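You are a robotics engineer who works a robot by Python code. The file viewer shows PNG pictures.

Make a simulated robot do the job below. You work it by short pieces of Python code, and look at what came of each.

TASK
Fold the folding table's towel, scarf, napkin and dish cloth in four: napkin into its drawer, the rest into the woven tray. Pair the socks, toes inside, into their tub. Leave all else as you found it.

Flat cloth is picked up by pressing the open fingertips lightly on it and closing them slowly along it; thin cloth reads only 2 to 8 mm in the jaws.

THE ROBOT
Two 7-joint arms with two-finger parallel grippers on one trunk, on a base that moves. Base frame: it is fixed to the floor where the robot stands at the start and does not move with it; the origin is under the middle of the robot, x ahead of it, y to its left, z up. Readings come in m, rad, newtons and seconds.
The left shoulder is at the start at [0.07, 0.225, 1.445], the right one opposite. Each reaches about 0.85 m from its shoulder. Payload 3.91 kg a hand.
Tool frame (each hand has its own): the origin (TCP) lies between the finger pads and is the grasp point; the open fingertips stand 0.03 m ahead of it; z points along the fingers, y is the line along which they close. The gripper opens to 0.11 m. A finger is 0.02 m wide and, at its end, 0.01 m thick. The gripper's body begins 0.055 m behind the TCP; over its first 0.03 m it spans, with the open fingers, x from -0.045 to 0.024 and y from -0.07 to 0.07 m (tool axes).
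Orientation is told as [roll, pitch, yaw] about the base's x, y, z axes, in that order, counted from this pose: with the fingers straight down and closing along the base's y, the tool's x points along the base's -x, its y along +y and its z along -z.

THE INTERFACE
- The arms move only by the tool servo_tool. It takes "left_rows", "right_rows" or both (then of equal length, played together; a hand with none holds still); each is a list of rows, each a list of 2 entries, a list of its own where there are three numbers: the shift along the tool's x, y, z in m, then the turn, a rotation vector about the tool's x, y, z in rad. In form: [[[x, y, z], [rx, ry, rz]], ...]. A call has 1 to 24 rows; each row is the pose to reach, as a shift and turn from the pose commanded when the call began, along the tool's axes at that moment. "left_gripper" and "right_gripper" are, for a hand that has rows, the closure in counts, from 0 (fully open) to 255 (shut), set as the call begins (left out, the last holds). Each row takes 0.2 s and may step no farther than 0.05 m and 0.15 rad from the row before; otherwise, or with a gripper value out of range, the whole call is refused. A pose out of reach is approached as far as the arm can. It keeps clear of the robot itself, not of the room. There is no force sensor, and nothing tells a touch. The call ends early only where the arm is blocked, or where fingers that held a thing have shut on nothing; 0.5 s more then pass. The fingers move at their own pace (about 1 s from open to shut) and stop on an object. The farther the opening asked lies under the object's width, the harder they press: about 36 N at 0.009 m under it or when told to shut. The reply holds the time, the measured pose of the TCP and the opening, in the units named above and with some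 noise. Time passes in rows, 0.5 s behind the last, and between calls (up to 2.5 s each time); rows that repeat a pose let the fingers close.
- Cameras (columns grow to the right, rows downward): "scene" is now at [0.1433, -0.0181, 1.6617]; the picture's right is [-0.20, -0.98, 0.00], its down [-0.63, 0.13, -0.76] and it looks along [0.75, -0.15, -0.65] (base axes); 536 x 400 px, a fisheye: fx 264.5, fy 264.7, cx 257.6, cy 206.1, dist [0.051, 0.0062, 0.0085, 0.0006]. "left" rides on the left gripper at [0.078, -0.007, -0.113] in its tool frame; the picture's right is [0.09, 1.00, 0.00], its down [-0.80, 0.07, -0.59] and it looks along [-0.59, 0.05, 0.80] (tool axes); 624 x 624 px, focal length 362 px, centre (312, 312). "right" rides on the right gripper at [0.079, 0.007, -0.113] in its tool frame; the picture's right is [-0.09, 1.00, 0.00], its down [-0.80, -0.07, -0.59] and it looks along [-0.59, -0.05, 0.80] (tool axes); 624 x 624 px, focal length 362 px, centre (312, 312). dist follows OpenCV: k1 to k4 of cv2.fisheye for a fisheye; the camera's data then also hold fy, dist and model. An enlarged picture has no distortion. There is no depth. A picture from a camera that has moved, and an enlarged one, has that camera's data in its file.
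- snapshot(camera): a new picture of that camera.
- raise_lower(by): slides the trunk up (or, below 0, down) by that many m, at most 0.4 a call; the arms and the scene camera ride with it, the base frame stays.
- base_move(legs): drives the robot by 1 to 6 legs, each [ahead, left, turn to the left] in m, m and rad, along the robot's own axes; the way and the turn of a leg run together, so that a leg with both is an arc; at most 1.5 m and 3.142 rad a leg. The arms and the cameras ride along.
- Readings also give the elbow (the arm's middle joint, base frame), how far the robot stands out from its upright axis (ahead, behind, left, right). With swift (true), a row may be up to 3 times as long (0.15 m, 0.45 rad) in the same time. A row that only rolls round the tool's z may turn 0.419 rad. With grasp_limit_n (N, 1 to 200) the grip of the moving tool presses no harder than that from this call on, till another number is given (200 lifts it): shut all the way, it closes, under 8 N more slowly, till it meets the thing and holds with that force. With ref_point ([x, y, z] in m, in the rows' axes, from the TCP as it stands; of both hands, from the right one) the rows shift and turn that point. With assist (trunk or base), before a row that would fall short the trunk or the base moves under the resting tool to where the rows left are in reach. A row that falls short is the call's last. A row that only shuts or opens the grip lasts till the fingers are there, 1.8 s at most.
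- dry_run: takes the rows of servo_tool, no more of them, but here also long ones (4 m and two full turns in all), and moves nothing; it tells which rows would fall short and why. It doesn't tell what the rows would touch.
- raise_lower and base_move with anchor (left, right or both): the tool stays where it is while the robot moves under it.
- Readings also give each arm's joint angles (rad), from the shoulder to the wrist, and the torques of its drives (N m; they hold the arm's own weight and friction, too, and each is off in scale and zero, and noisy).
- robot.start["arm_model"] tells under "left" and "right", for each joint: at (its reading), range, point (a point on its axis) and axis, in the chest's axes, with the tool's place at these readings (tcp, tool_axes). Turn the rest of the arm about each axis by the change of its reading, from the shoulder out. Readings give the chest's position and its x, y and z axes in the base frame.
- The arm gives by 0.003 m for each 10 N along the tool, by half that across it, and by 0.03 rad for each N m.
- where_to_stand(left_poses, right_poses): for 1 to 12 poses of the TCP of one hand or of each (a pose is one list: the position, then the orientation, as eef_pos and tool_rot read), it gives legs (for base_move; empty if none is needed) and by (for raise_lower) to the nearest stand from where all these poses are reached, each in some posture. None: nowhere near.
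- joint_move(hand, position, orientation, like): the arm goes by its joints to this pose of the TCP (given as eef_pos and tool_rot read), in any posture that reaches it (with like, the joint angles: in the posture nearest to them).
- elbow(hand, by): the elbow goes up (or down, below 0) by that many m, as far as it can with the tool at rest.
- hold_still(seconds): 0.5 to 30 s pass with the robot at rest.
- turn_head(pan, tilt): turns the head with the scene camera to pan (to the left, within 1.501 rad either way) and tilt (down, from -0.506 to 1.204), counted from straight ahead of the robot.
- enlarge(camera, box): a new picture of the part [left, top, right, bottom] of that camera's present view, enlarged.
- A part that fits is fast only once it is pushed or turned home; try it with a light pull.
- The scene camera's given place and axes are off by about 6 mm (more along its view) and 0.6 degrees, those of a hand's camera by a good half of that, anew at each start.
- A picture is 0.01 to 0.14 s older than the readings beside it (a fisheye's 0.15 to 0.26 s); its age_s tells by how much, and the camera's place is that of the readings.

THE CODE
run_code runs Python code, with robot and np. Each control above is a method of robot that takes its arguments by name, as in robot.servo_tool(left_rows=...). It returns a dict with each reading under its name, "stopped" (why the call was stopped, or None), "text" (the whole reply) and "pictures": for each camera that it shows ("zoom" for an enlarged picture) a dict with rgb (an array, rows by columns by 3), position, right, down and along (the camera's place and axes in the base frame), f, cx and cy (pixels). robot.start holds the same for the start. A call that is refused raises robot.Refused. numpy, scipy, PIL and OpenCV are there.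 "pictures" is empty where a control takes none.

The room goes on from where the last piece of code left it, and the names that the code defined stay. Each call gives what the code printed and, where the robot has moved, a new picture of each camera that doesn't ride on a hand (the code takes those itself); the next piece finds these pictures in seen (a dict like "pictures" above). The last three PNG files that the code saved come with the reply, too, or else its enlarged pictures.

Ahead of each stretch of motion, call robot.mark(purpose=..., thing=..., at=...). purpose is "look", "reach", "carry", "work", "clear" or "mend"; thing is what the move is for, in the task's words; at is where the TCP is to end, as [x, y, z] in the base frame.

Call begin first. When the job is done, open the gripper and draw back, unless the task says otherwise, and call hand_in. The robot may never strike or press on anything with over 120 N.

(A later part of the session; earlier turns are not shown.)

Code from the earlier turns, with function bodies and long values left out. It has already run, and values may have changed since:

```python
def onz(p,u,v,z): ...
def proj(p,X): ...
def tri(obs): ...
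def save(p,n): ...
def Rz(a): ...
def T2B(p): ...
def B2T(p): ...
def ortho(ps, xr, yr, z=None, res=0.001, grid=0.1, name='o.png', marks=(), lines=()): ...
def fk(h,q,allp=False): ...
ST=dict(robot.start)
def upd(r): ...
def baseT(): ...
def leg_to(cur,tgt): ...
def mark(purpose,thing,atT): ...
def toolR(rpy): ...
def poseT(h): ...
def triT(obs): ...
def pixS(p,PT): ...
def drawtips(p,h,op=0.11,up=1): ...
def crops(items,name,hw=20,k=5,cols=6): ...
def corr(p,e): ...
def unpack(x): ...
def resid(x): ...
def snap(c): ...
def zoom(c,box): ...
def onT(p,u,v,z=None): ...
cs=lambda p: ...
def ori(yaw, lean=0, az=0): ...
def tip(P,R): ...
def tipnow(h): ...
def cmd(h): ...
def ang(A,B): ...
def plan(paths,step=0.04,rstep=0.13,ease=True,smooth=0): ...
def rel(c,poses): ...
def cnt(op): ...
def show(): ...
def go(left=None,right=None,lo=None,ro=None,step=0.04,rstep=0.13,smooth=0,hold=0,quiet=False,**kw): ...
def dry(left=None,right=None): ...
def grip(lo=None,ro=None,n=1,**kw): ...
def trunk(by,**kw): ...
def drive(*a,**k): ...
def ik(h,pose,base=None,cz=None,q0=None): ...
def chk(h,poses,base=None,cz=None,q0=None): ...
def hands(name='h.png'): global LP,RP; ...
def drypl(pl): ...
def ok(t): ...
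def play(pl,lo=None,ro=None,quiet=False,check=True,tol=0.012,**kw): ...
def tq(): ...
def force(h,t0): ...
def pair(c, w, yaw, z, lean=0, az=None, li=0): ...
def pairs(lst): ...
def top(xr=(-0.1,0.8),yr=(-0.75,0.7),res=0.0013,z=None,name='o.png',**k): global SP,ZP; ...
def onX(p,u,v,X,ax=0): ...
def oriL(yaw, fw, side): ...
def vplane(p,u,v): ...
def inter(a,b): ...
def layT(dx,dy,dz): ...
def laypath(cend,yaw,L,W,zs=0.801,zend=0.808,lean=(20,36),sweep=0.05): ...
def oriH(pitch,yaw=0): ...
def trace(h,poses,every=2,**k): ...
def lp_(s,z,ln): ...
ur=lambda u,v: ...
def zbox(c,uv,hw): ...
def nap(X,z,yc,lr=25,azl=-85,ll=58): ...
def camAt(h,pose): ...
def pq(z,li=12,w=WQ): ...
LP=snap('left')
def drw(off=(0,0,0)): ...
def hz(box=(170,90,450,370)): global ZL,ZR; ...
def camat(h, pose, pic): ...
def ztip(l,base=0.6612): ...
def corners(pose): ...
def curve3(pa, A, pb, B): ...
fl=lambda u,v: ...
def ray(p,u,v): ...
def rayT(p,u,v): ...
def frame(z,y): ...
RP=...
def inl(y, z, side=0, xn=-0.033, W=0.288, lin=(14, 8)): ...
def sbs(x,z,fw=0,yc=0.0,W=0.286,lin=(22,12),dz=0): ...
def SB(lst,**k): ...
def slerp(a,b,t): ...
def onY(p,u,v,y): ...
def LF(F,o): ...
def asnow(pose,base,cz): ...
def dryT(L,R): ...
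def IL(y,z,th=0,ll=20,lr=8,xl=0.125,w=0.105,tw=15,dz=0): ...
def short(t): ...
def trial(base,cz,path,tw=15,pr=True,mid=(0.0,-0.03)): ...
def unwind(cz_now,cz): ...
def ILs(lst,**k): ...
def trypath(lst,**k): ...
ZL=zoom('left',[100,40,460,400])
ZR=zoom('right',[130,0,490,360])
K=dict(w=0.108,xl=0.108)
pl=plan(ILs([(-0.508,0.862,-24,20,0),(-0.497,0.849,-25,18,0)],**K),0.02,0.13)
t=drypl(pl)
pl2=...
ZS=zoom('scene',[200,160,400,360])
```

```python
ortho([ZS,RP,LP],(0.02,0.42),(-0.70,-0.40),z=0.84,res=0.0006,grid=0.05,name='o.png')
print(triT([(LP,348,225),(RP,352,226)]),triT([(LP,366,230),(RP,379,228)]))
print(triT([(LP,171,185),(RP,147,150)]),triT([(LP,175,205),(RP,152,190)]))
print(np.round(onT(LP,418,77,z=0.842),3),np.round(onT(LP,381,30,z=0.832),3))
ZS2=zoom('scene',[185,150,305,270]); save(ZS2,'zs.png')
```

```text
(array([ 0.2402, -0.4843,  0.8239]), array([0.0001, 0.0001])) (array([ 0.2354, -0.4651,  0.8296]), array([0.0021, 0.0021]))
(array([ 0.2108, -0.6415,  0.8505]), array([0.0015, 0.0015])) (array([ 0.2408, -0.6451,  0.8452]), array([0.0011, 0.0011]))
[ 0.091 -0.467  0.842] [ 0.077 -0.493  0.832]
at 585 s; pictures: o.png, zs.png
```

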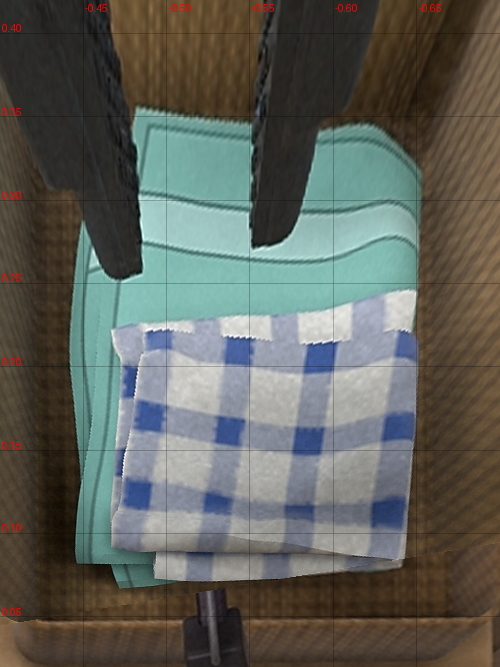

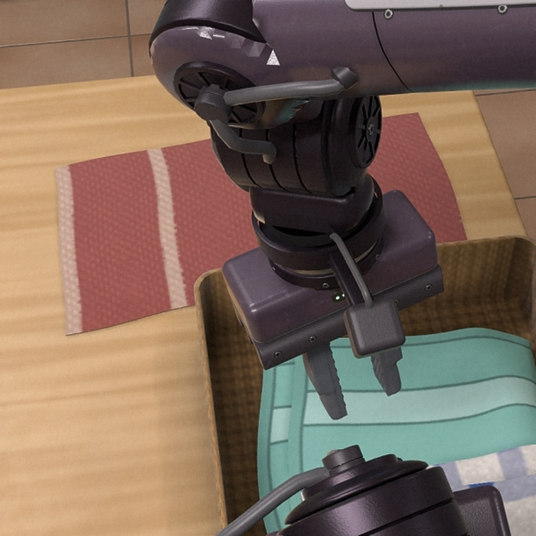

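```python
for n,uv in dict(A=(66,335),B=(55,168),C=(418,113)).items(): print(n,np.round(onT(ZS2,*uv,z=0.801),4))
def press(h,x,y,z,ph,o=0.06,yaw=0):
    # closing along X, camera outward; (x,y,z) = outer tip edge of the near finger
    R=Rz(np.radians(yaw))@ori(-90 if h=='left' else 90,ph,0); a=np.radians(ph)
    return tip(np.array([x,y,z])+Rz(np.radians(yaw))@((o/2+0.009)*np.array([np.cos(a),0,np.sin(a)])),R)
b=baseT()
for cz in(1.13,1.17):
    for ph in(42,50):
        print(cz,ph); q=chk('left',[press('left',0.488,-0.326,0.80,ph)],cz=cz)
        chk('right',[press('right',0.47,-0.63,0.80,ph)],cz=cz)
print({k:v for k,v in ST.items() if 'stand' in k or 'out' in k})
```

```text
A [ 0.4217 -0.296   0.801 ]
B [ 0.621  -0.2868  0.801 ]
C [ 0.6498 -0.6418  0.801 ]
1.13 42
left [ 0.497 -0.326  0.848] err 0.0001 [ 1.28  0.02 -1.09  0.5  -0.63 -0.65 -0.13] elbow [ 0.06 -0.18  1.05]
right [ 0.479 -0.63   0.848] err 0.0000 [ 1.78  0.3  -2.55  0.96 -0.38  0.07  0.99] elbow [ 0.06 -0.69  1.18]
1.13 50
left [ 0.49  -0.326  0.849] err 0.0000 [ 1.26  0.16 -1.34  0.78 -0.53 -0.64  0.09] elbow [ 0.06 -0.14  1.05]
right [ 0.472 -0.63   0.849] err 0.0000 [ 1.8   0.37 -2.55  1.11 -0.28 -0.15  0.98] elbow [ 0.05 -0.71  1.18]
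1.17 42
left [ 0.497 -0.326  0.848] err 0.0001 [ 1.24 -0.04 -1.11  0.38 -0.52 -0.59 -0.2 ] elbow [ 0.05 -0.2   1.08]
right [ 0.479 -0.63   0.848] err 0.0000 [ 1.68  0.27 -2.55  0.88 -0.33  0.05  0.99] elbow [ 0.06 -0.69  1.19]
1.17 50
left [ 0.49  -0.326  0.849] err 0.0000 [ 1.24  0.12 -1.43  0.68 -0.46 -0.57  0.11] elbow [ 0.05 -0.15  1.08]
right [ 0.472 -0.63   0.849] err 0.0000 [ 1.7   0.34 -2.55  1.03 -0.23 -0.17  0.97] elbow [ 0.05 -0.71  1.19]
{'stands out': [0.59, 0.26, 0.31, 0.34], 'right hand out of reach, approached as far as the arm can': 'row 1', "left joints allow a turn about the tool's z of": [5.236, -2.967], "right joints allow a turn about the tool's z of": [0.698, -5.585]}
at 585 s; pictures: none, as the robot has not moved
```

```python
DZ=0.195
Lg=press('left',0.475,-0.32,0.87+DZ,46); Rg=press('right',0.40,-0.60,0.95+DZ,40)
l0=cmd('left'); r0=cmd('right')
Lp=[((l0[0]*0.6+Lg[0]*0.4)+[-0.03,0.06,0.02],slerp(l0[1],Lg[1],0.45)),Lg]
Rp=[((r0[0]*0.55+Rg[0]*0.45)+[0.0,-0.02,0.02],slerp(r0[1],Rg[1],0.45)),Rg]
pl=plan({'left':Lp,'right':Rp},0.045,0.14,smooth=2); print(len(pl['left']),short(drypl(pl)))
trace('left',pl['left'],every=4); trace('right',pl['right'],every=4)
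```

```text
14 every row is in reach
1 0.000 [ 0.28  0.09 -0.93  1.88 -0.36 -1.59  1.3 ] [-0.14 -0.15  1.06] [ 0.02 -0.45  1.17]
5 0.000 [ 0.3   0.07 -0.6   1.88 -0.65 -1.65  0.75] [-0.12 -0.16  1.07] [ 0.09 -0.39  1.21]
9 0.000 [ 0.63  0.13 -0.53  1.57 -0.83 -1.45  0.37] [-0.04 -0.14  1.12] [ 0.2  -0.35  1.23]
13 0.000 [ 1.09  0.2  -0.86  1.02 -0.67 -0.98 -0.11] [ 0.04 -0.12  1.22] [ 0.32 -0.33  1.24]
14 0.000 [ 1.16  0.16 -0.9   0.88 -0.63 -0.89 -0.21] [ 0.05 -0.13  1.24] [ 0.34 -0.32  1.25]
1 0.000 [ 1.71  0.17 -2.1   1.26 -1.33  0.25  2.33] [ 0.07 -0.65  1.38] [ 0.24 -0.47  1.2 ]
5 0.000 [ 1.91  0.26 -2.18  1.38 -1.25  0.13  1.95] [ 0.05 -0.68  1.43] [ 0.25 -0.5   1.26]
9 0.000 [ 2.05  0.36 -2.26  1.44 -1.05  0.02  1.52] [ 0.03 -0.71  1.47] [ 0.26 -0.54  1.31]
13 0.000 [ 2.13  0.47 -2.35  1.42 -0.75 -0.01  1.05] [ 0.01 -0.74  1.48] [ 0.28 -0.59  1.33]
14 0.000 [ 2.13  0.47 -2.36  1.4  -0.71  0.01  0.98] [ 0.01 -0.74  1.48] [ 0.29 -0.6   1.34]
at 585 s; pictures: scene
```

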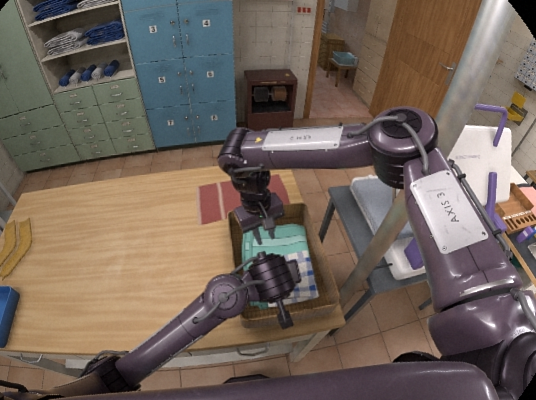

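```python
mark('reach','scarf (red striped cloth)',Lg[0]-[0,0,DZ])
play(pl,lo=0.06,ro=0.06)
ez=min(B2T(ST[h+'_elbow'])[2] for h in('left','right')); print('lowest elbow after',ez-DZ)
if ez-DZ>0.95:
    trunk(-DZ); show(); hands(); top((0.3,0.75),(-0.72,-0.15),res=0.0008,grid=0.05)
```

```text
left tip [ 0.5036 -0.3212  1.0923] err [ 0.0015 -0.0013 -0.0008] open 0.06 elb [ 0.05 -0.13  1.24] q [ 1.18  0.18 -0.94  0.91 -0.66 -0.88 -0.14]
right tip [ 0.4309 -0.5997  1.1689] err [ 0.001   0.0002 -0.0012] open 0.06 elb [ 0.01 -0.76  1.46] q [ 2.04  0.56 -2.16  1.4  -0.84 -0.08  0.87]
lowest elbow after 1.049
chest z 1.1508
left tip [ 0.5025 -0.321   0.898 ] err [0. 0. 0.] open 0.06 elb [ 0.05 -0.13  1.05] q [ 1.18  0.18 -0.94  0.9  -0.66 -0.88 -0.14]
right tip [ 0.4304 -0.6     0.9757] err [0. 0. 0.] open 0.06 elb [ 0.01 -0.76  1.26] q [ 2.04  0.56 -2.16  1.4  -0.84 -0.08  0.87]
at 591 s; pictures: scene, h.png, o.png
```

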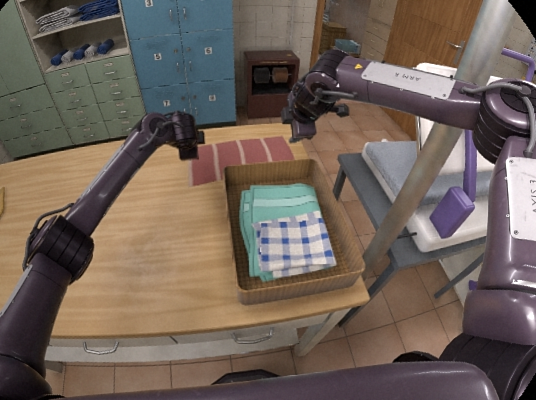

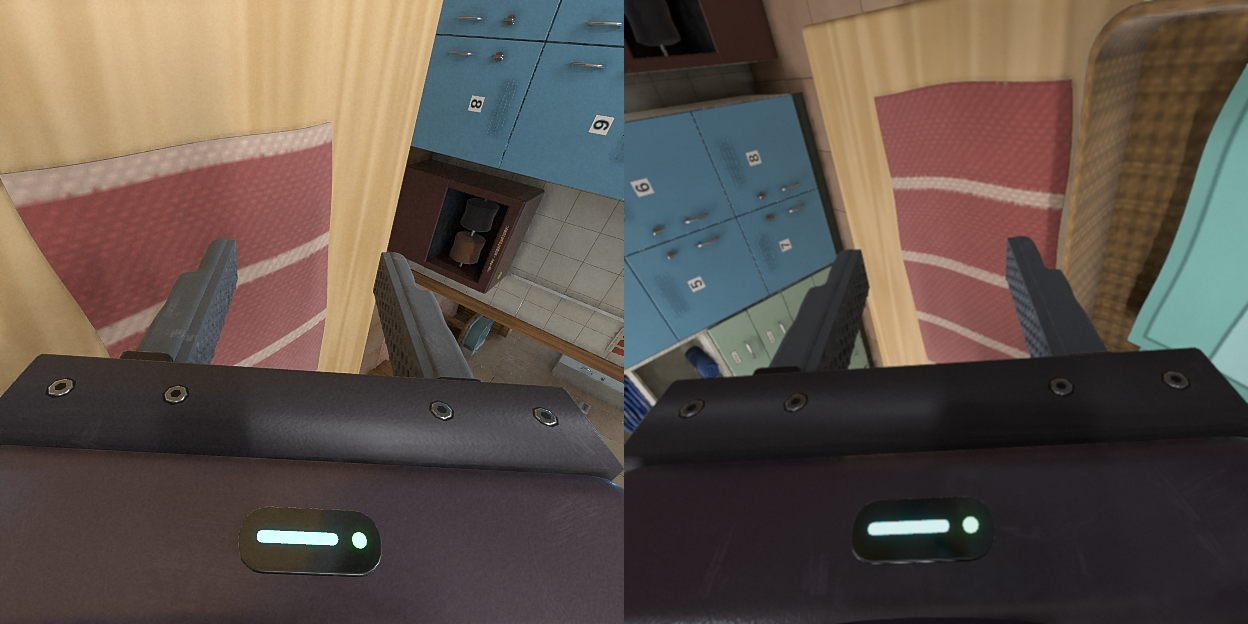

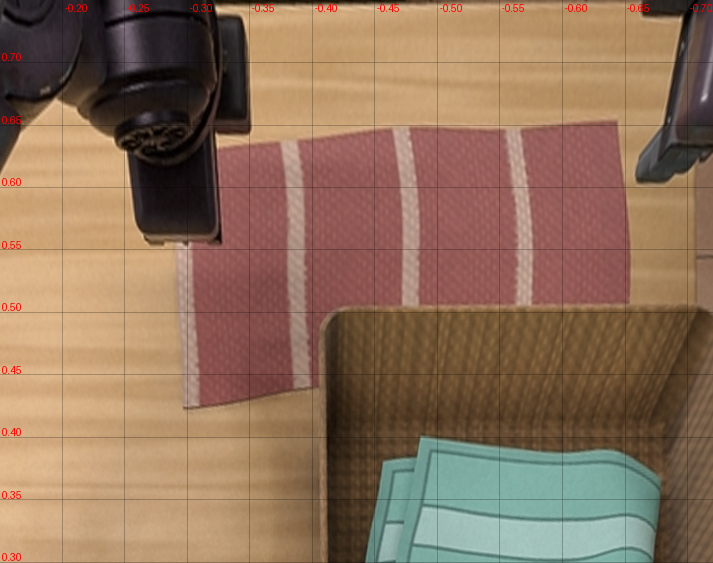

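```python
for n,p,uv in(('A',LP,(0,175)),('B',LP,(331,123)),('mid',LP,(200,140)),('C',RP,(251,97)),('D',RP,(447,80)),('midR',RP,(345,82)),('near',RP,(438,205)),('far',RP,(268,185))): print(n,np.round(onT(p,*uv,z=0.802),4))
ortho([RP,LP],(0.38,0.70),(-0.72,-0.22),z=0.802,res=0.0007,grid=0.05,name='o.png')
ZR=zoom('right',[400,40,500,140]); save(ZR,'z.png')
```

```text
A [ 0.4209 -0.2941  0.802 ]
B [ 0.6199 -0.2857  0.802 ]
mid [ 0.512  -0.2885  0.802 ]
C [ 0.6506 -0.6411  0.802 ]
D [ 0.4512 -0.6507  0.802 ]
midR [ 0.5353 -0.6513  0.802 ]
near [ 0.447  -0.5655  0.802 ]
far [ 0.6463 -0.555   0.802 ]
at 591 s; pictures: o.png, z.png
```

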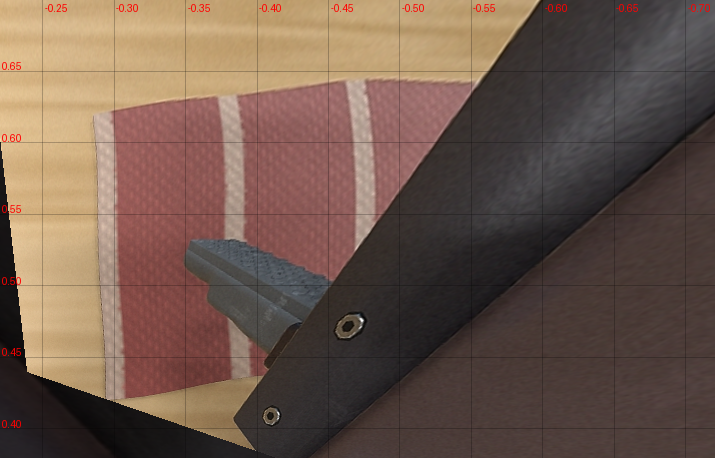

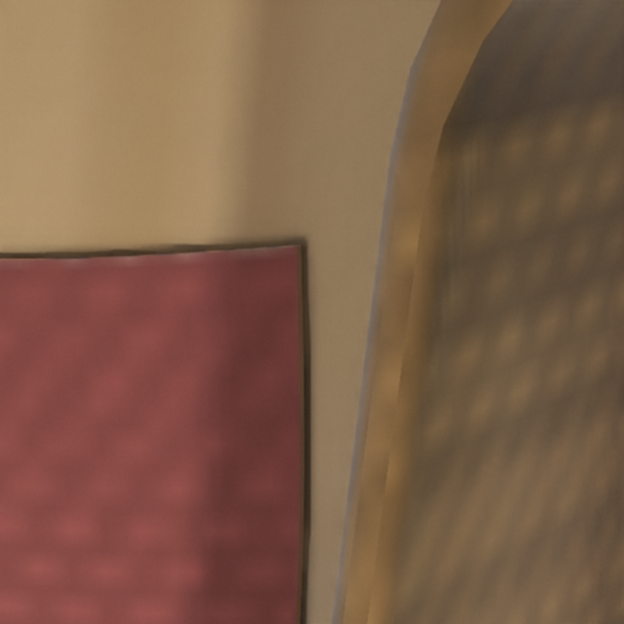

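```python
Lc=lambda z,x=0.486,y=-0.315,ph=46:press('left',x,y,z,ph)
print(np.round(corners(Lc(0.8))[:,2].min(),3))
mark('reach','scarf (red striped cloth)',Lc(0.8)[0])
go(left=[Lc(0.825),Lc(0.808)],step=0.025,quiet=True); t0=tq()
go(left=Lc(0.8005),quiet=False); print(force('left',t0))
ZL=zoom('left',[120,150,340,370]); save(ZL,'z.png')
```

```text
0.837
left tip [ 0.5138 -0.3145  0.831 ] err [0.0007 0.0005 0.0024] open 0.0595 elb [ 0.05 -0.14  1.04] q [ 1.14  0.14 -1.04  0.74 -0.48 -0.74 -0.22]
right tip [ 0.4302 -0.5998  0.9752] err [0. 0. 0.] open 0.06 elb [ 0.01 -0.76  1.26] q [ 2.04  0.56 -2.16  1.4  -0.84 -0.08  0.87]
[-2.2  1.7  4.7]
at 594 s; pictures: scene, z.png
```

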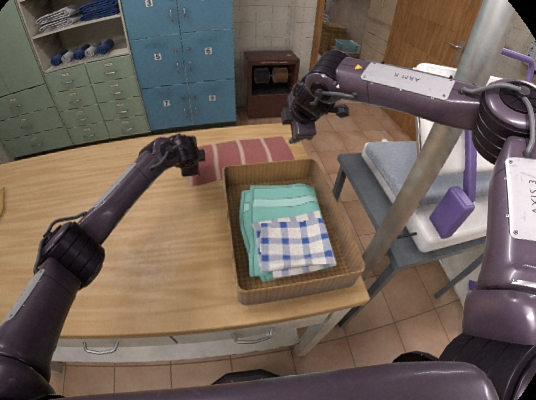

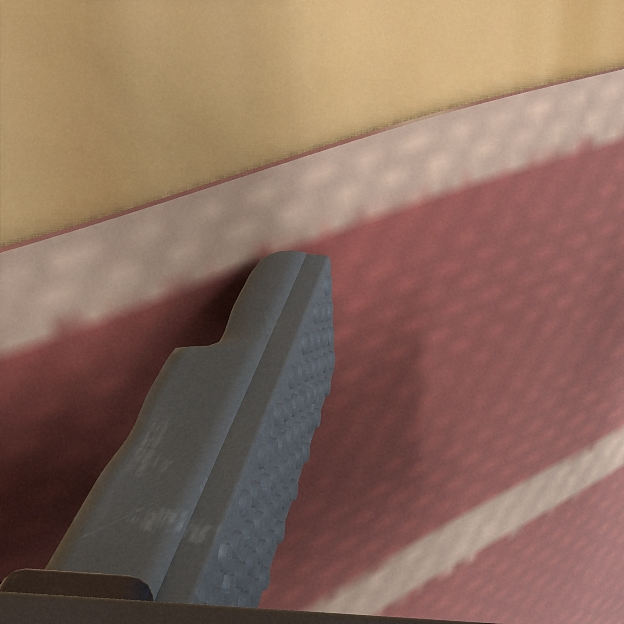

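```python
mark('work','scarf (red striped cloth)',Lc(0.8,x=0.496,y=-0.18)[0])
go(left=[Lc(0.8005,x=0.497,y=-0.25,ph=47),Lc(0.8005,x=0.50,y=-0.18,ph=47)],step=0.025); print(force('left',t0))
hands(); top((0.3,0.75),(-0.65,0.0),res=0.0009,grid=0.05)
```

```text
left tip [ 0.5277 -0.1808  0.8314] err [ 0.0012 -0.0006  0.0024] open 0.0595 elb [ 0.03 -0.07  1.04] q [ 1.13  0.37 -0.98  0.78 -0.55 -0.56 -0.3 ]
right tip [ 0.4305 -0.5997  0.9747] err [0. 0. 0.] open 0.06 elb [ 0.01 -0.76  1.26] q [ 2.04  0.56 -2.16  1.39 -0.84 -0.08  0.87]
[ 1.3 -2.4  3. ]
at 596 s; pictures: scene, h.png, o.png
```

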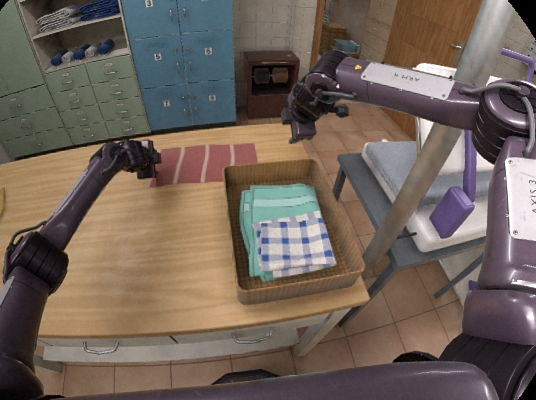

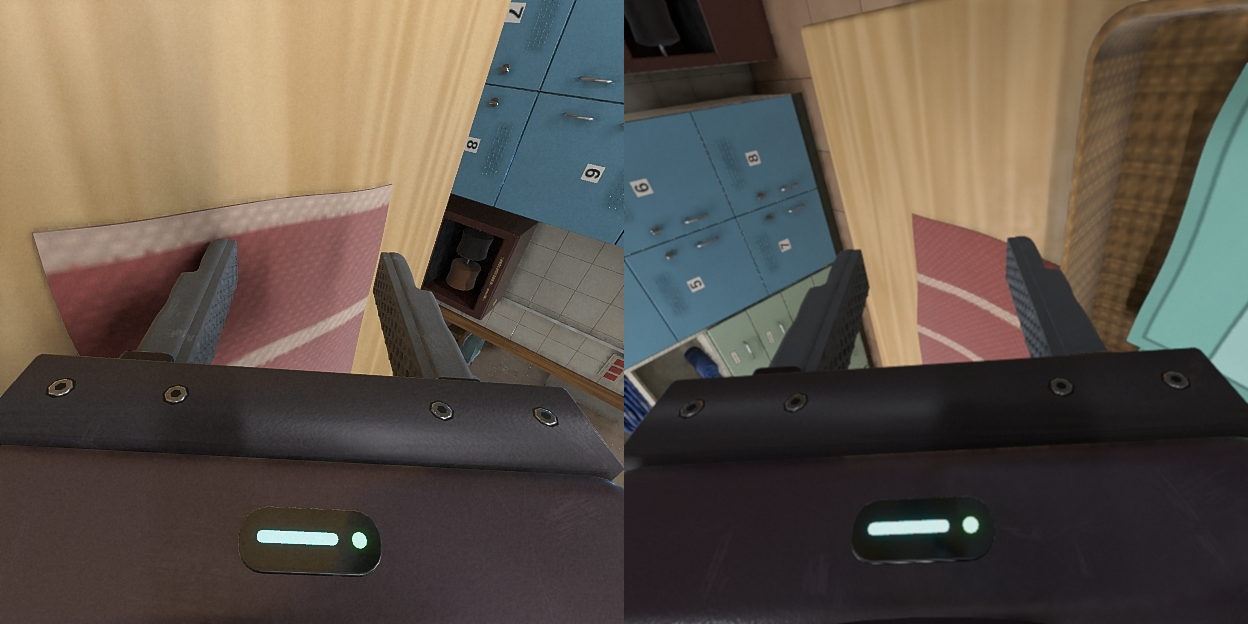

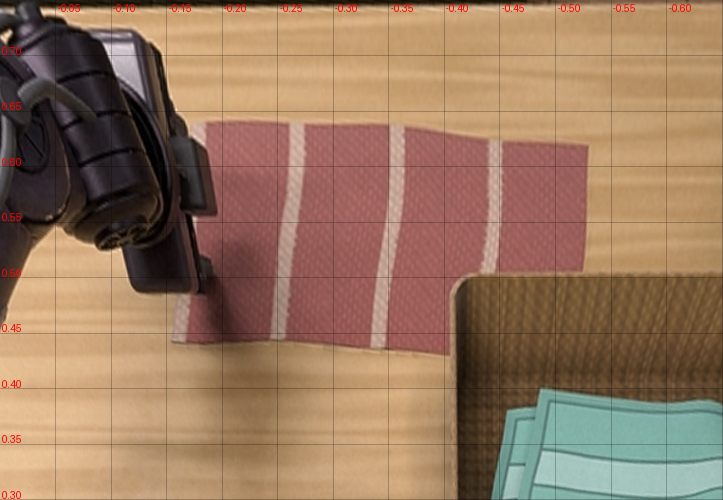

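```python
mark('work','scarf (red striped cloth)',Lc(0.8,x=0.50,y=0.06)[0])
cl=cmd('left'); b0=baseT()
drive([b0[0],b0[1]+0.24,0.0]); show(); print(force('left',t0))
hands(); top((0.25,0.75),(-0.45,0.2),res=0.0009,grid=0.05)
```

```text
legs [[-0.     0.24   0.001]] base [-0.3067 -0.1465 -0.0025]
left tip [0.5262 0.0668 0.8313] err [0. 0. 0.] open 0.0595 elb [0.03 0.17 1.04] q [ 1.12  0.37 -0.98  0.78 -0.55 -0.56 -0.3 ]
right tip [ 0.4307 -0.3529  0.975 ] err [0. 0. 0.] open 0.06 elb [ 0.01 -0.52  1.26] q [ 2.04  0.56 -2.16  1.39 -0.84 -0.08  0.87]
[ 3.7 -3.1  3.9]
at 598 s; pictures: scene, h.png, o.png
```

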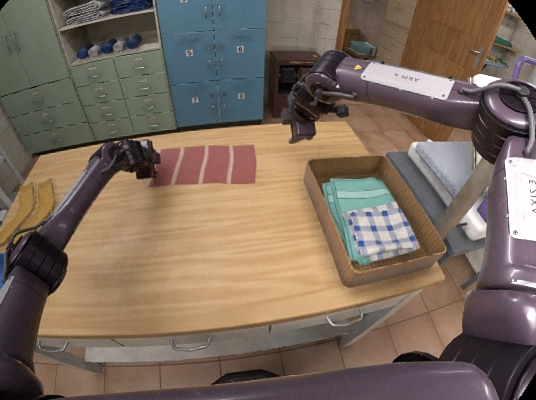

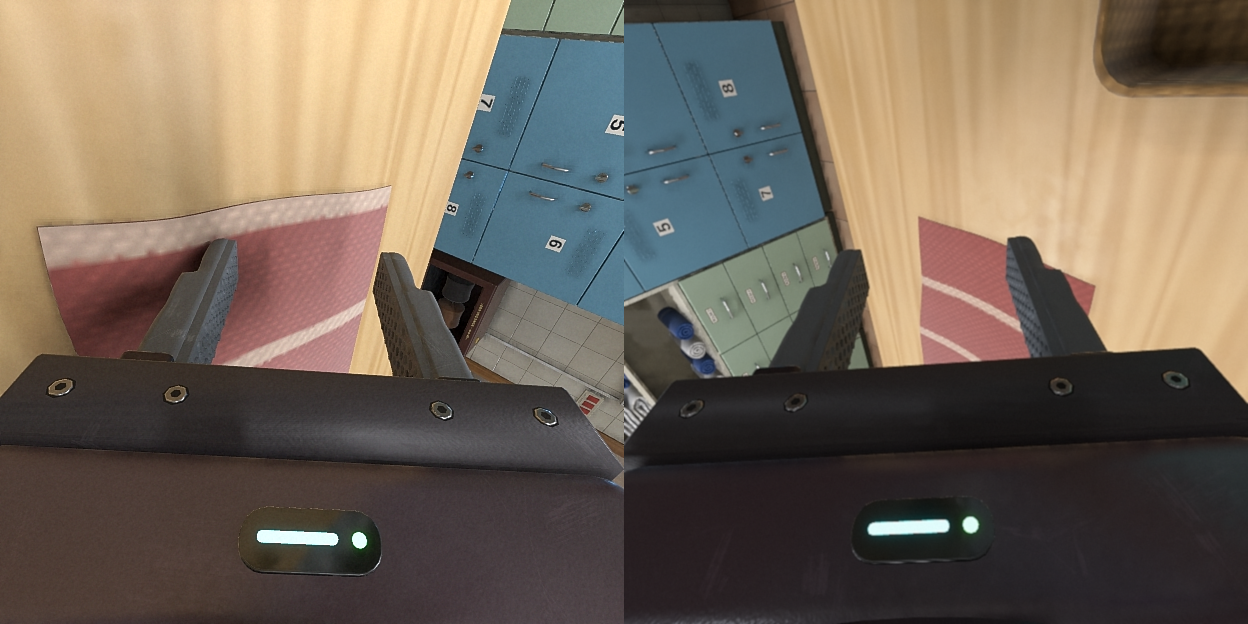

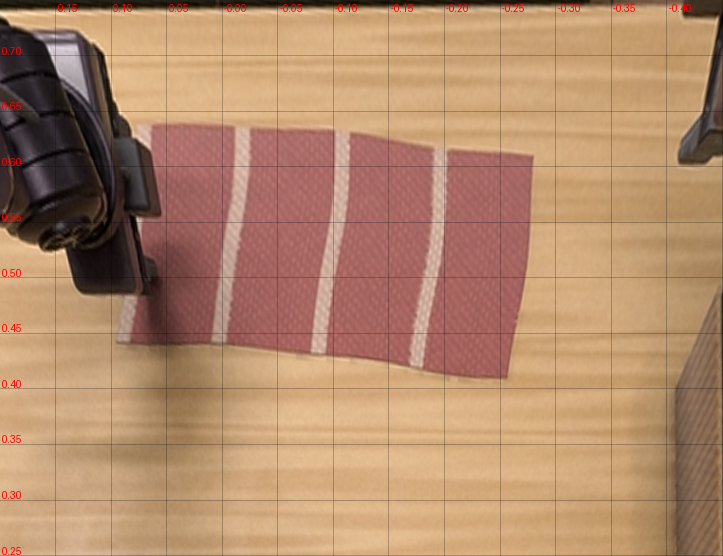

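```python
Cn={}
for n,p,uv in(('A',LP,(37,227)),('B',LP,(391,186)),('C',RP,(295,217)),('D',RP,(471,286)),('midR',RP,(370,238))): Cn[n]=onT(p,*uv,z=0.802); print(n,np.round(Cn[n],4))
print('left mid',(Cn['A']+Cn['B'])/2,'right mid',(Cn['C']+Cn['D'])/2)
P,R=poseT('left'); print('left contact',P+R[:,2]*0.03-0.039*np.array([np.cos(np.radians(47)),0,np.sin(np.radians(47))]))
```

```text
A [0.4397 0.0974 0.802 ]
B [0.6343 0.0769 0.802 ]
C [ 0.6089 -0.277   0.802 ]
D [ 0.4094 -0.2546  0.802 ]
midR [ 0.5104 -0.2749  0.802 ]
left mid [0.537  0.0871 0.802 ] right mid [ 0.5091 -0.2658  0.802 ]
left contact [0.4997 0.0668 0.8028]
at 598 s; pictures: none, as the robot has not moved
```

```python
Rc=lambda z,x=0.472,y=-0.248,ph=44:press('right',x,y,z,ph)
xl0,yl0=0.4997,0.0668
ts=np.linspace(0,1,7)[1:]
def drag2(t):
    xl=xl0+(0.265-xl0)*t; xr=0.472+(0.265-0.472)*t; yl=yl0-0.012*t; yr=yl-np.sqrt(0.3160**2-(xl-xr)**2)
    f=max(0,1-t*1.15); z=0.8005
    return press('left',xl,yl,z,47*(1-t)),press('right',xr,yr,z,44*(1-t))
app=[Rc(0.86,0.46,-0.265),Rc(0.825),Rc(0.808)]
D2=[drag2(t) for t in ts]
print(short(dryT([cmd('left')]*3+[d[0] for d in D2],app+[d[1] for d in D2])))
mark('reach','scarf (red striped cloth)',Rc(0.8)[0])
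go(right=app,step=0.035,smooth=1,quiet=True); t1=tq()
go(right=Rc(0.8005)); print(force('right',t1))
hz((130,100,490,460))
```

```text
every row is in reach
left tip [0.5262 0.0678 0.8316] err [0. 0. 0.] open 0.0598 elb [0.03 0.17 1.04] q [ 1.13  0.37 -0.98  0.78 -0.55 -0.57 -0.29]
right tip [ 0.5011 -0.2494  0.8301] err [ 0.0012 -0.0014  0.0026] open 0.0598 elb [ 0.07 -0.39  1.15] q [ 1.6   0.13 -2.15  0.82 -0.62 -0.16  0.84]
[-2.6 -0.9  4.6]
at 601 s; pictures: scene, z.png
```

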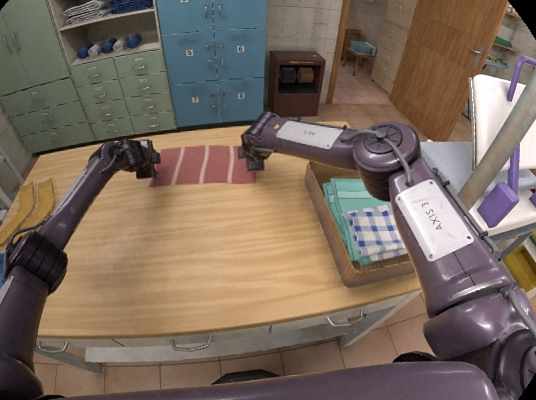

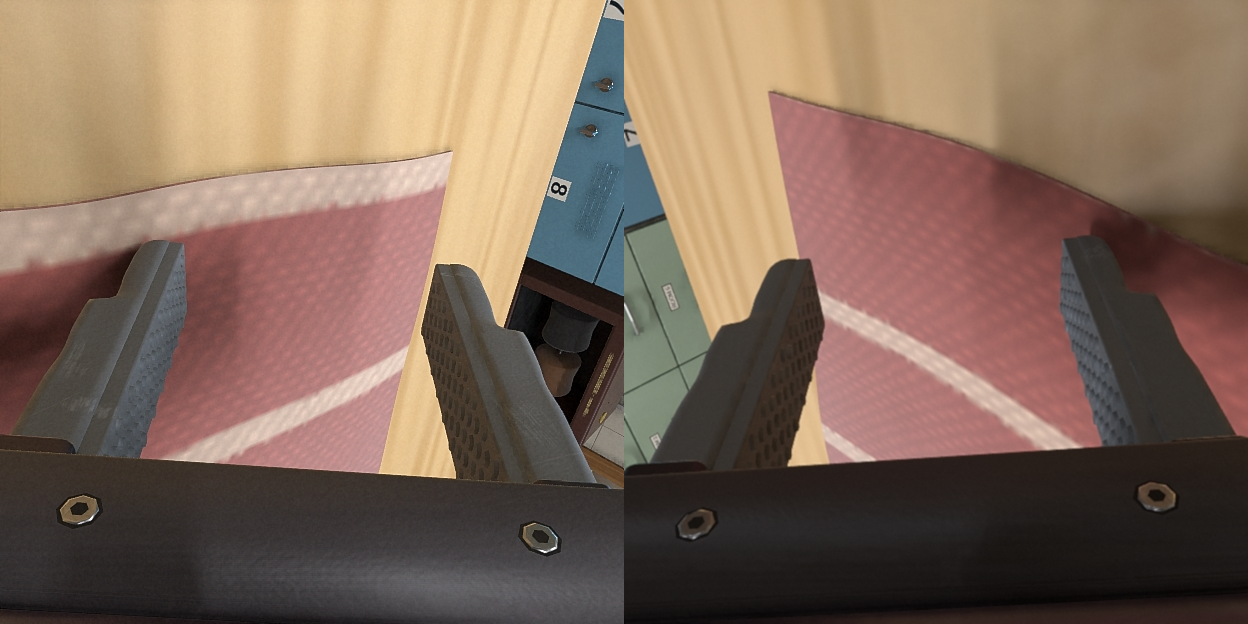

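```python
ts=np.linspace(0,1,9)[1:]
def drag2(t):
    xl=xl0+(0.265-xl0)*t; xr=0.472+(0.265-0.472)*t; yl=yl0-0.012*t; yr=yl-np.sqrt(0.3160**2-(xl-xr)**2); z=0.8006
    return press('left',xl,yl,z,47-44*t),press('right',xr,yr,z,44-41*t)
D2=[drag2(t) for t in ts]
mark('work','scarf (red striped cloth)',D2[-1][1][0])
go(left=[d[0] for d in D2],right=[d[1] for d in D2],step=0.025)
hands(); top((0.1,0.5),(-0.4,0.2),res=0.0009,grid=0.05)
```

```text
left tip [0.3041 0.0551 0.8041] err [0.0001 0.0003 0.0015] open 0.0595 elb [0.04 0.2  1.12] q [ 1.45  0.49 -1.52  1.07 -1.47 -0.13  0.57]
right tip [ 0.3038 -0.2623  0.8043] err [-0.0001 -0.0011  0.0017] open 0.06 elb [ 0.06 -0.43  1.18] q [ 1.69  0.26 -2.    1.11 -1.22  0.24  0.88]
at 604 s; pictures: scene, h.png, o.png
```

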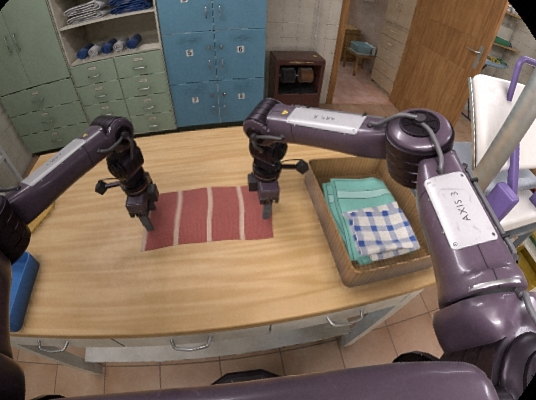

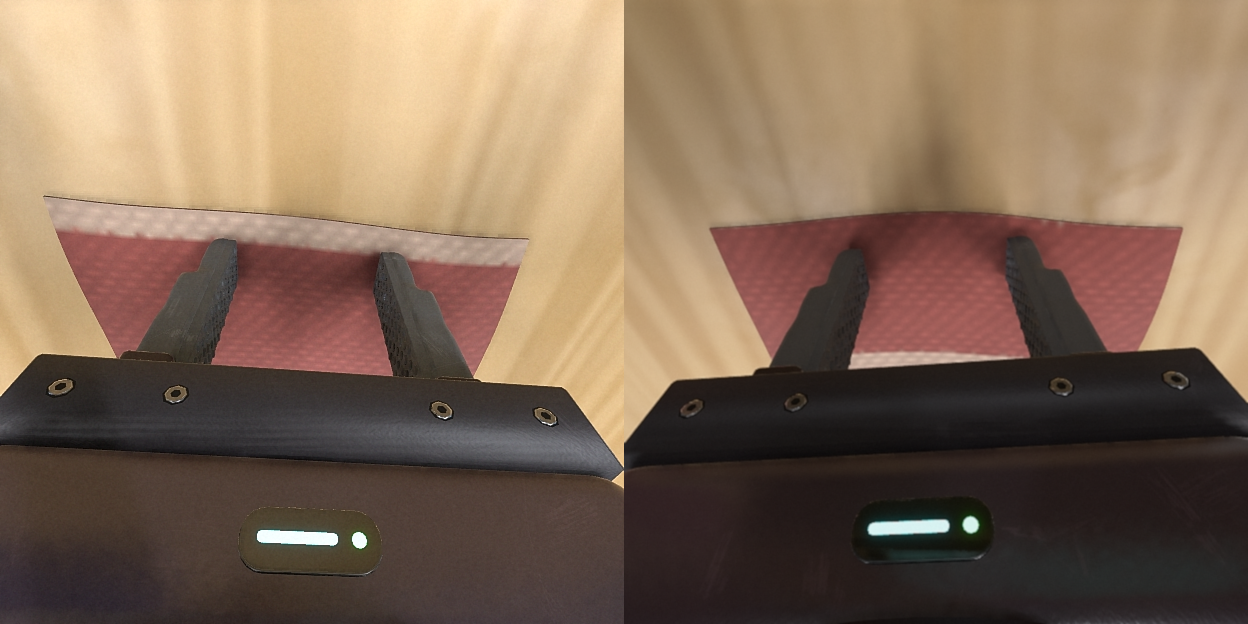

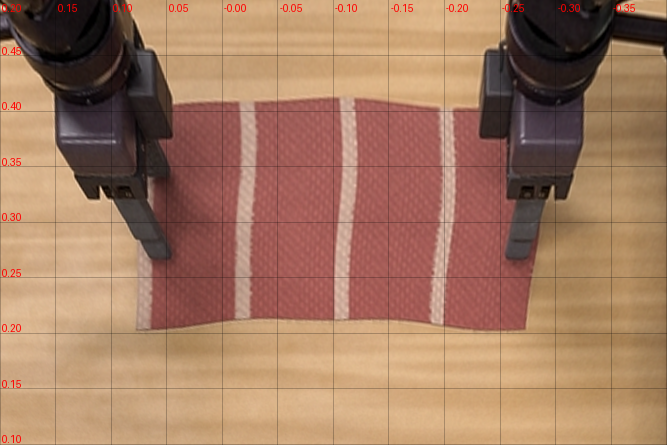

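```python
for n,p,uv in(('A',LP,(43,196)),('B',LP,(529,239)),('C',RP,(85,228)),('D',RP,(559,228)),('fl1',LP,(237,241)),('fl2',LP,(378,253)),('fr1',RP,(239,250)),('fr2',RP,(382,238))): Cn[n]=onT(p,*uv,z=0.8025); print(n,np.round(Cn[n],4))
print('left mid',np.round((Cn['A']+Cn['B'])/2,4),np.round((Cn['fl1']+Cn['fl2'])/2,4),'right mid',np.round((Cn['C']+Cn['D'])/2,4),np.round((Cn['fr1']+Cn['fr2'])/2,4))
```

```text
A [0.2006 0.0794 0.8025]
B [0.4006 0.0742 0.8025]
C [ 0.4016 -0.2853  0.8025]
D [ 0.2032 -0.272   0.8025]
fl1 [0.273  0.0652 0.8025]
fl2 [0.3344 0.0633 0.8025]
fr1 [ 0.3361 -0.2706  0.8025]
fr2 [ 0.2738 -0.2722  0.8025]
left mid [0.3006 0.0768 0.8025] [0.3037 0.0643 0.8025] right mid [ 0.3024 -0.2787  0.8025] [ 0.3049 -0.2714  0.8025]
at 604 s; pictures: none, as the robot has not moved
```

```python
PL=press('left',0.265,0.0548,0.8003,0); PR=press('right',0.265,-0.2612,0.8003,0)
mark('work','scarf (red striped cloth)',PR[0])
go(left=PL,right=PR,quiet=True)
grip(lo=0,ro=0,grasp_limit_n=7.8)
hands()
```

```text
left tip [0.3038 0.0552 0.8022] err [-0.0002  0.0004  0.0019] open 0.0029 elb [0.05 0.18 1.13] q [ 1.49  0.43 -1.6   0.96 -1.47 -0.02  0.54]
right tip [ 0.3036 -0.2624  0.8023] err [-0.0003 -0.0012  0.002 ] open 0.0029 elb [ 0.06 -0.41  1.17] q [ 1.68  0.2  -2.02  1.   -1.26  0.32  0.82]
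at 608 s; pictures: scene, h.png
```

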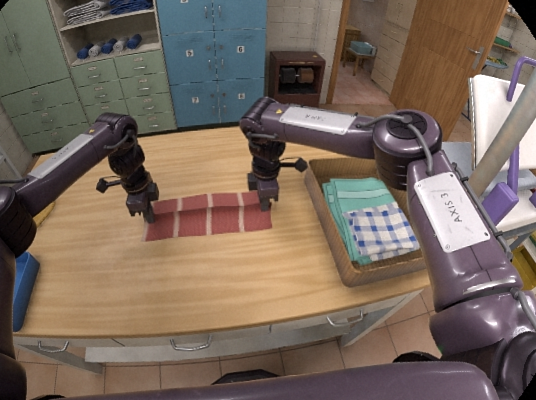

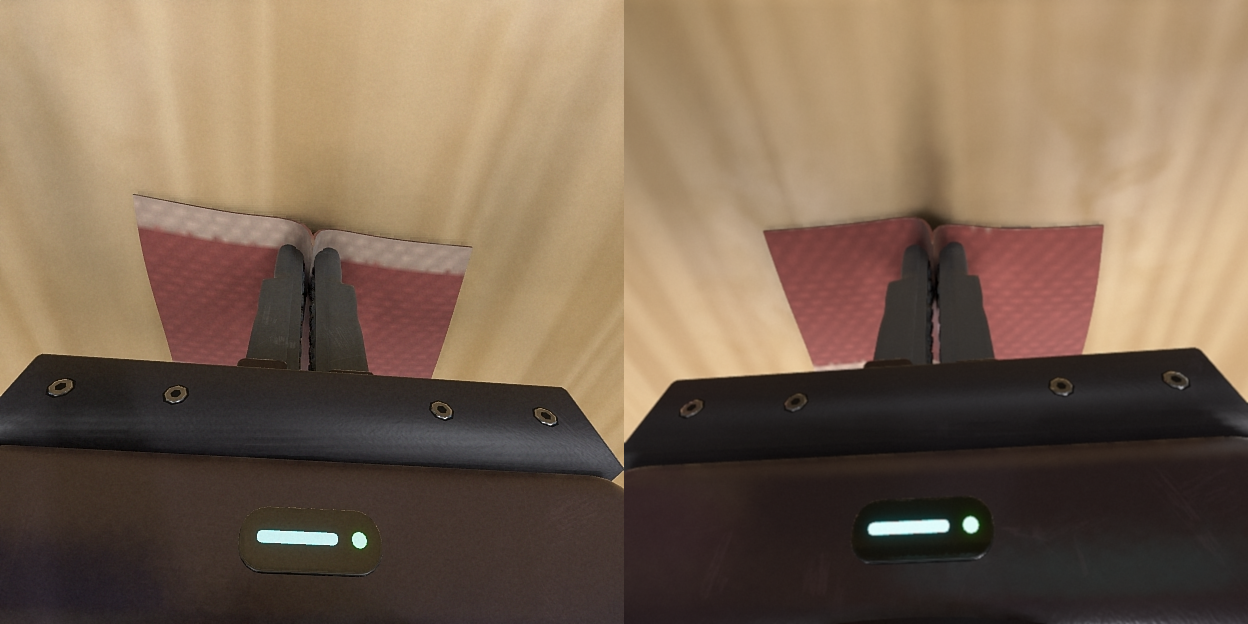

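```python
def S2(x,z,ph): return tip((x,0.0548,z),ori(-90,ph,0)),tip((x,-0.2612,z),ori(90,ph,0))
lay=[S2(*p) for p in[(0.304,0.85,0),(0.30,0.888,8),(0.272,0.88,24),(0.24,0.856,38),(0.205,0.835,46),(0.185,0.821,48)]]
pl=plan({'left':[p[0] for p in lay],'right':[p[1] for p in lay]},0.022,0.1,smooth=1); t=drypl(pl); print(len(pl['left']),short(t))
trace('left',pl['left'],every=5); trace('right',pl['right'],every=5); print(corners(lay[-1][0])[:,2].min())
if ok(t):
    mark('work','scarf (red striped cloth)',lay[-1][1][0]); play(pl,lo=0,ro=0,grasp_limit_n=22)
    hands(); top((0.05,0.45),(-0.4,0.2),res=0.0009,grid=0.05)
```

```text
14 every row is in reach
1 0.000 [ 1.54  0.4  -1.7   0.94 -1.45  0.06  0.54] [0.05 0.18 1.14] [0.3  0.05 1.03]
6 0.000 [ 1.72  0.69 -1.74  1.52 -1.33 -0.08  0.83] [0.01 0.25 1.18] [0.23 0.05 1.1 ]
11 0.000 [ 1.59  1.03 -1.86  2.13 -0.9  -0.74  0.89] [-0.07  0.33  1.15] [0.08 0.05 1.01]
14 0.000 [ 1.52  1.15 -2.07  2.27 -0.42 -0.99  0.56] [-0.1   0.35  1.14] [0.02 0.05 0.97]
1 0.000 [ 1.68  0.17 -2.04  0.94 -1.27  0.35  0.8 ] [ 0.06 -0.4   1.18] [ 0.3  -0.26  1.03]
6 0.000 [ 1.85  0.43 -1.93  1.48 -1.22  0.04  1.05] [ 0.03 -0.48  1.22] [ 0.23 -0.26  1.1 ]
11 0.000 [ 1.79  0.6  -2.06  2.05 -1.02 -0.71  1.35] [ 0.02 -0.53  1.2 ] [ 0.08 -0.26  1.01]
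14 0.000 [ 1.7   0.58 -2.14  2.16 -1.01 -1.01  1.46] [ 0.02 -0.52  1.17] [ 0.02 -0.26  0.97]
0.8258559637570853
left tip [0.186  0.0522 0.8193] err [ 0.001  -0.0025 -0.0018] open 0.0026 elb [-0.1   0.35  1.13] q [ 1.49  1.16 -2.05  2.29 -0.38 -1.01  0.52]
right tip [ 0.1851 -0.2626  0.8214] err [ 0.0001 -0.0013  0.0004] open 0.0026 elb [ 0.03 -0.51  1.18] q [ 1.73  0.54 -2.17  2.19 -1.06 -1.01  1.56]
at 612 s; pictures: scene, h.png, o.png
```

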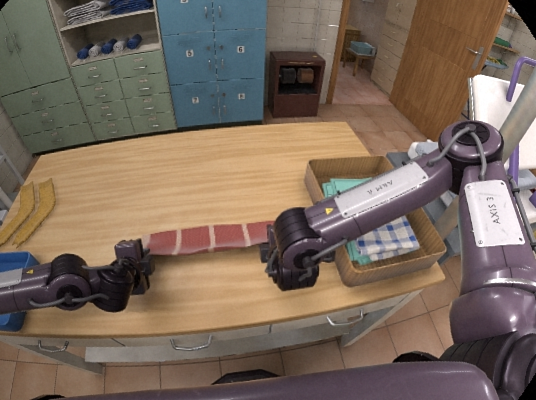

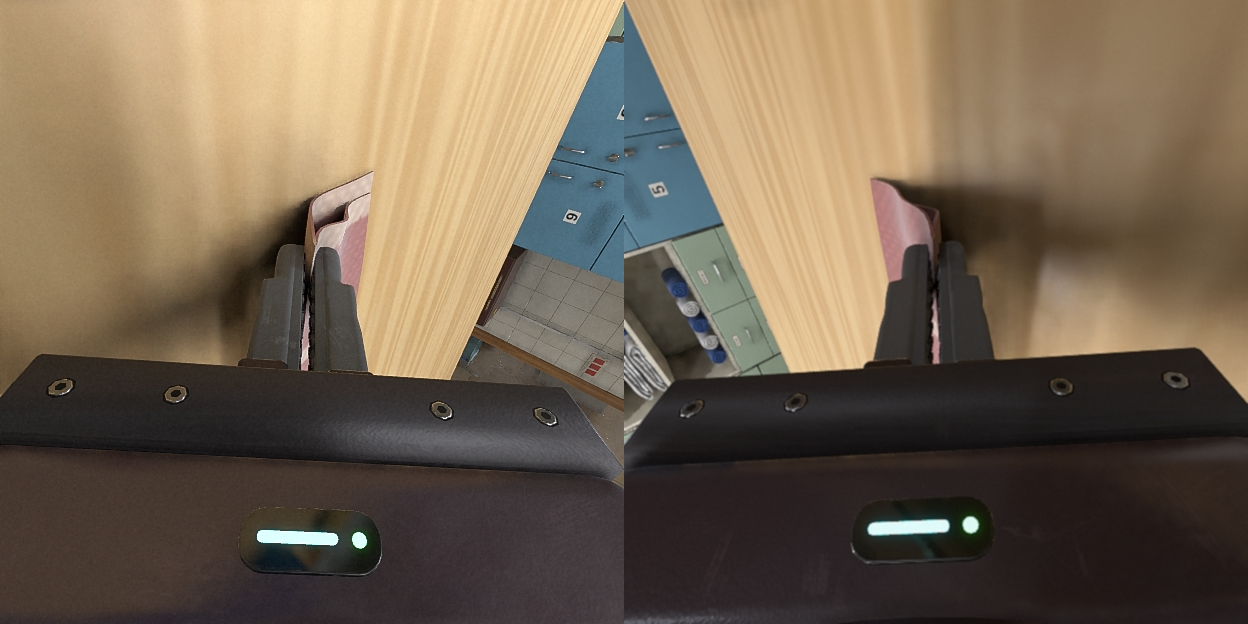

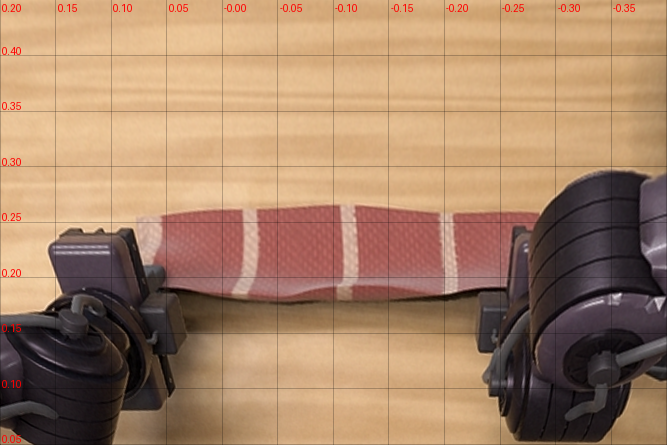

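```python
mark('clear','scarf (red striped cloth)',S2(0.13,0.87,44)[1][0])
a=S2(0.183,0.825,48); go(left=a[0],right=a[1],lo=0.024,ro=0.024,hold=2,quiet=True)
b_=[S2(0.16,0.838,48),S2(0.135,0.87,44)]
go(left=[p[0] for p in b_],right=[p[1] for p in b_],step=0.025)
hands(); top((0.05,0.45),(-0.4,0.2),res=0.0007,grid=0.05)
```

```text
left tip [0.1357 0.0527 0.8679] err [ 0.0006 -0.002  -0.0022] open 0.0238 elb [-0.1   0.35  1.14] q [ 1.56  1.18 -1.83  2.49 -1.07 -0.94  1.09]
right tip [ 0.1356 -0.2624  0.8709] err [ 0.0006 -0.0012  0.0009] open 0.0238 elb [ 0.03 -0.5   1.23] q [ 1.89  0.48 -2.08  2.39 -1.38 -0.8   1.94]
at 615 s; pictures: scene, h.png, o.png
```

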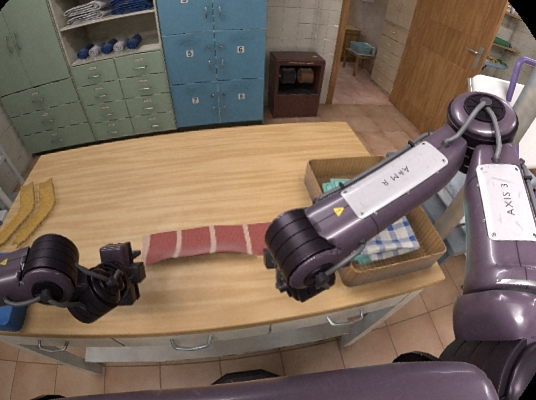

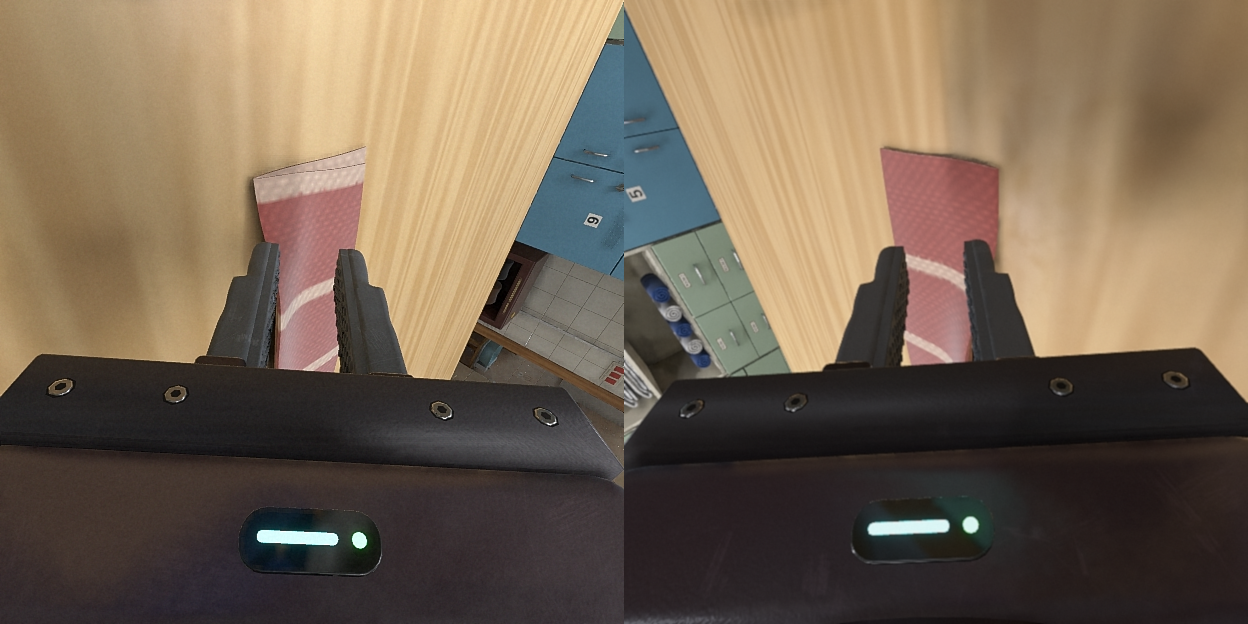

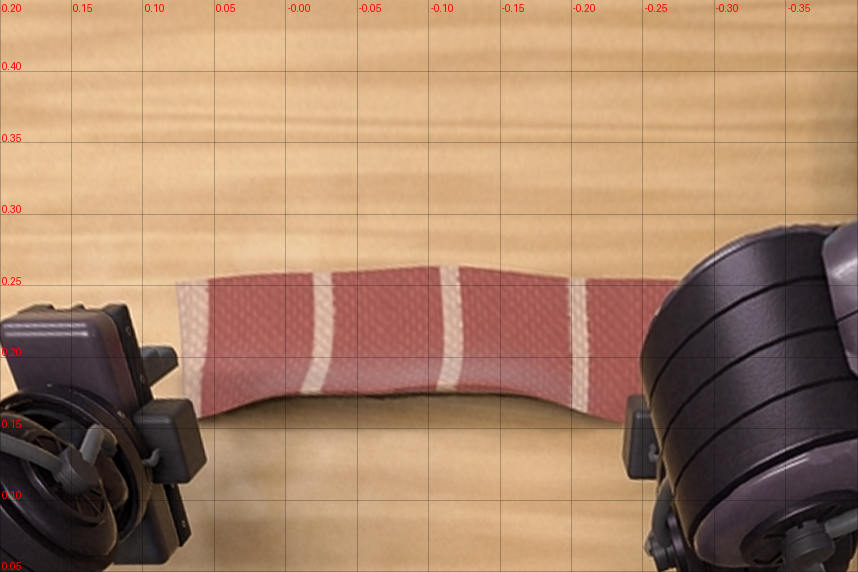

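```python
ZL=zoom('left',[225,120,405,300]); ZR=zoom('right',[230,120,410,300]); save(np.hstack([ZL['rgb'],ZR['rgb']]),'z.png')
ZS=zoom('scene',[130,175,290,305]); save(ZS,'zs.png')
```

```text
at 615 s; pictures: z.png, zs.png
```

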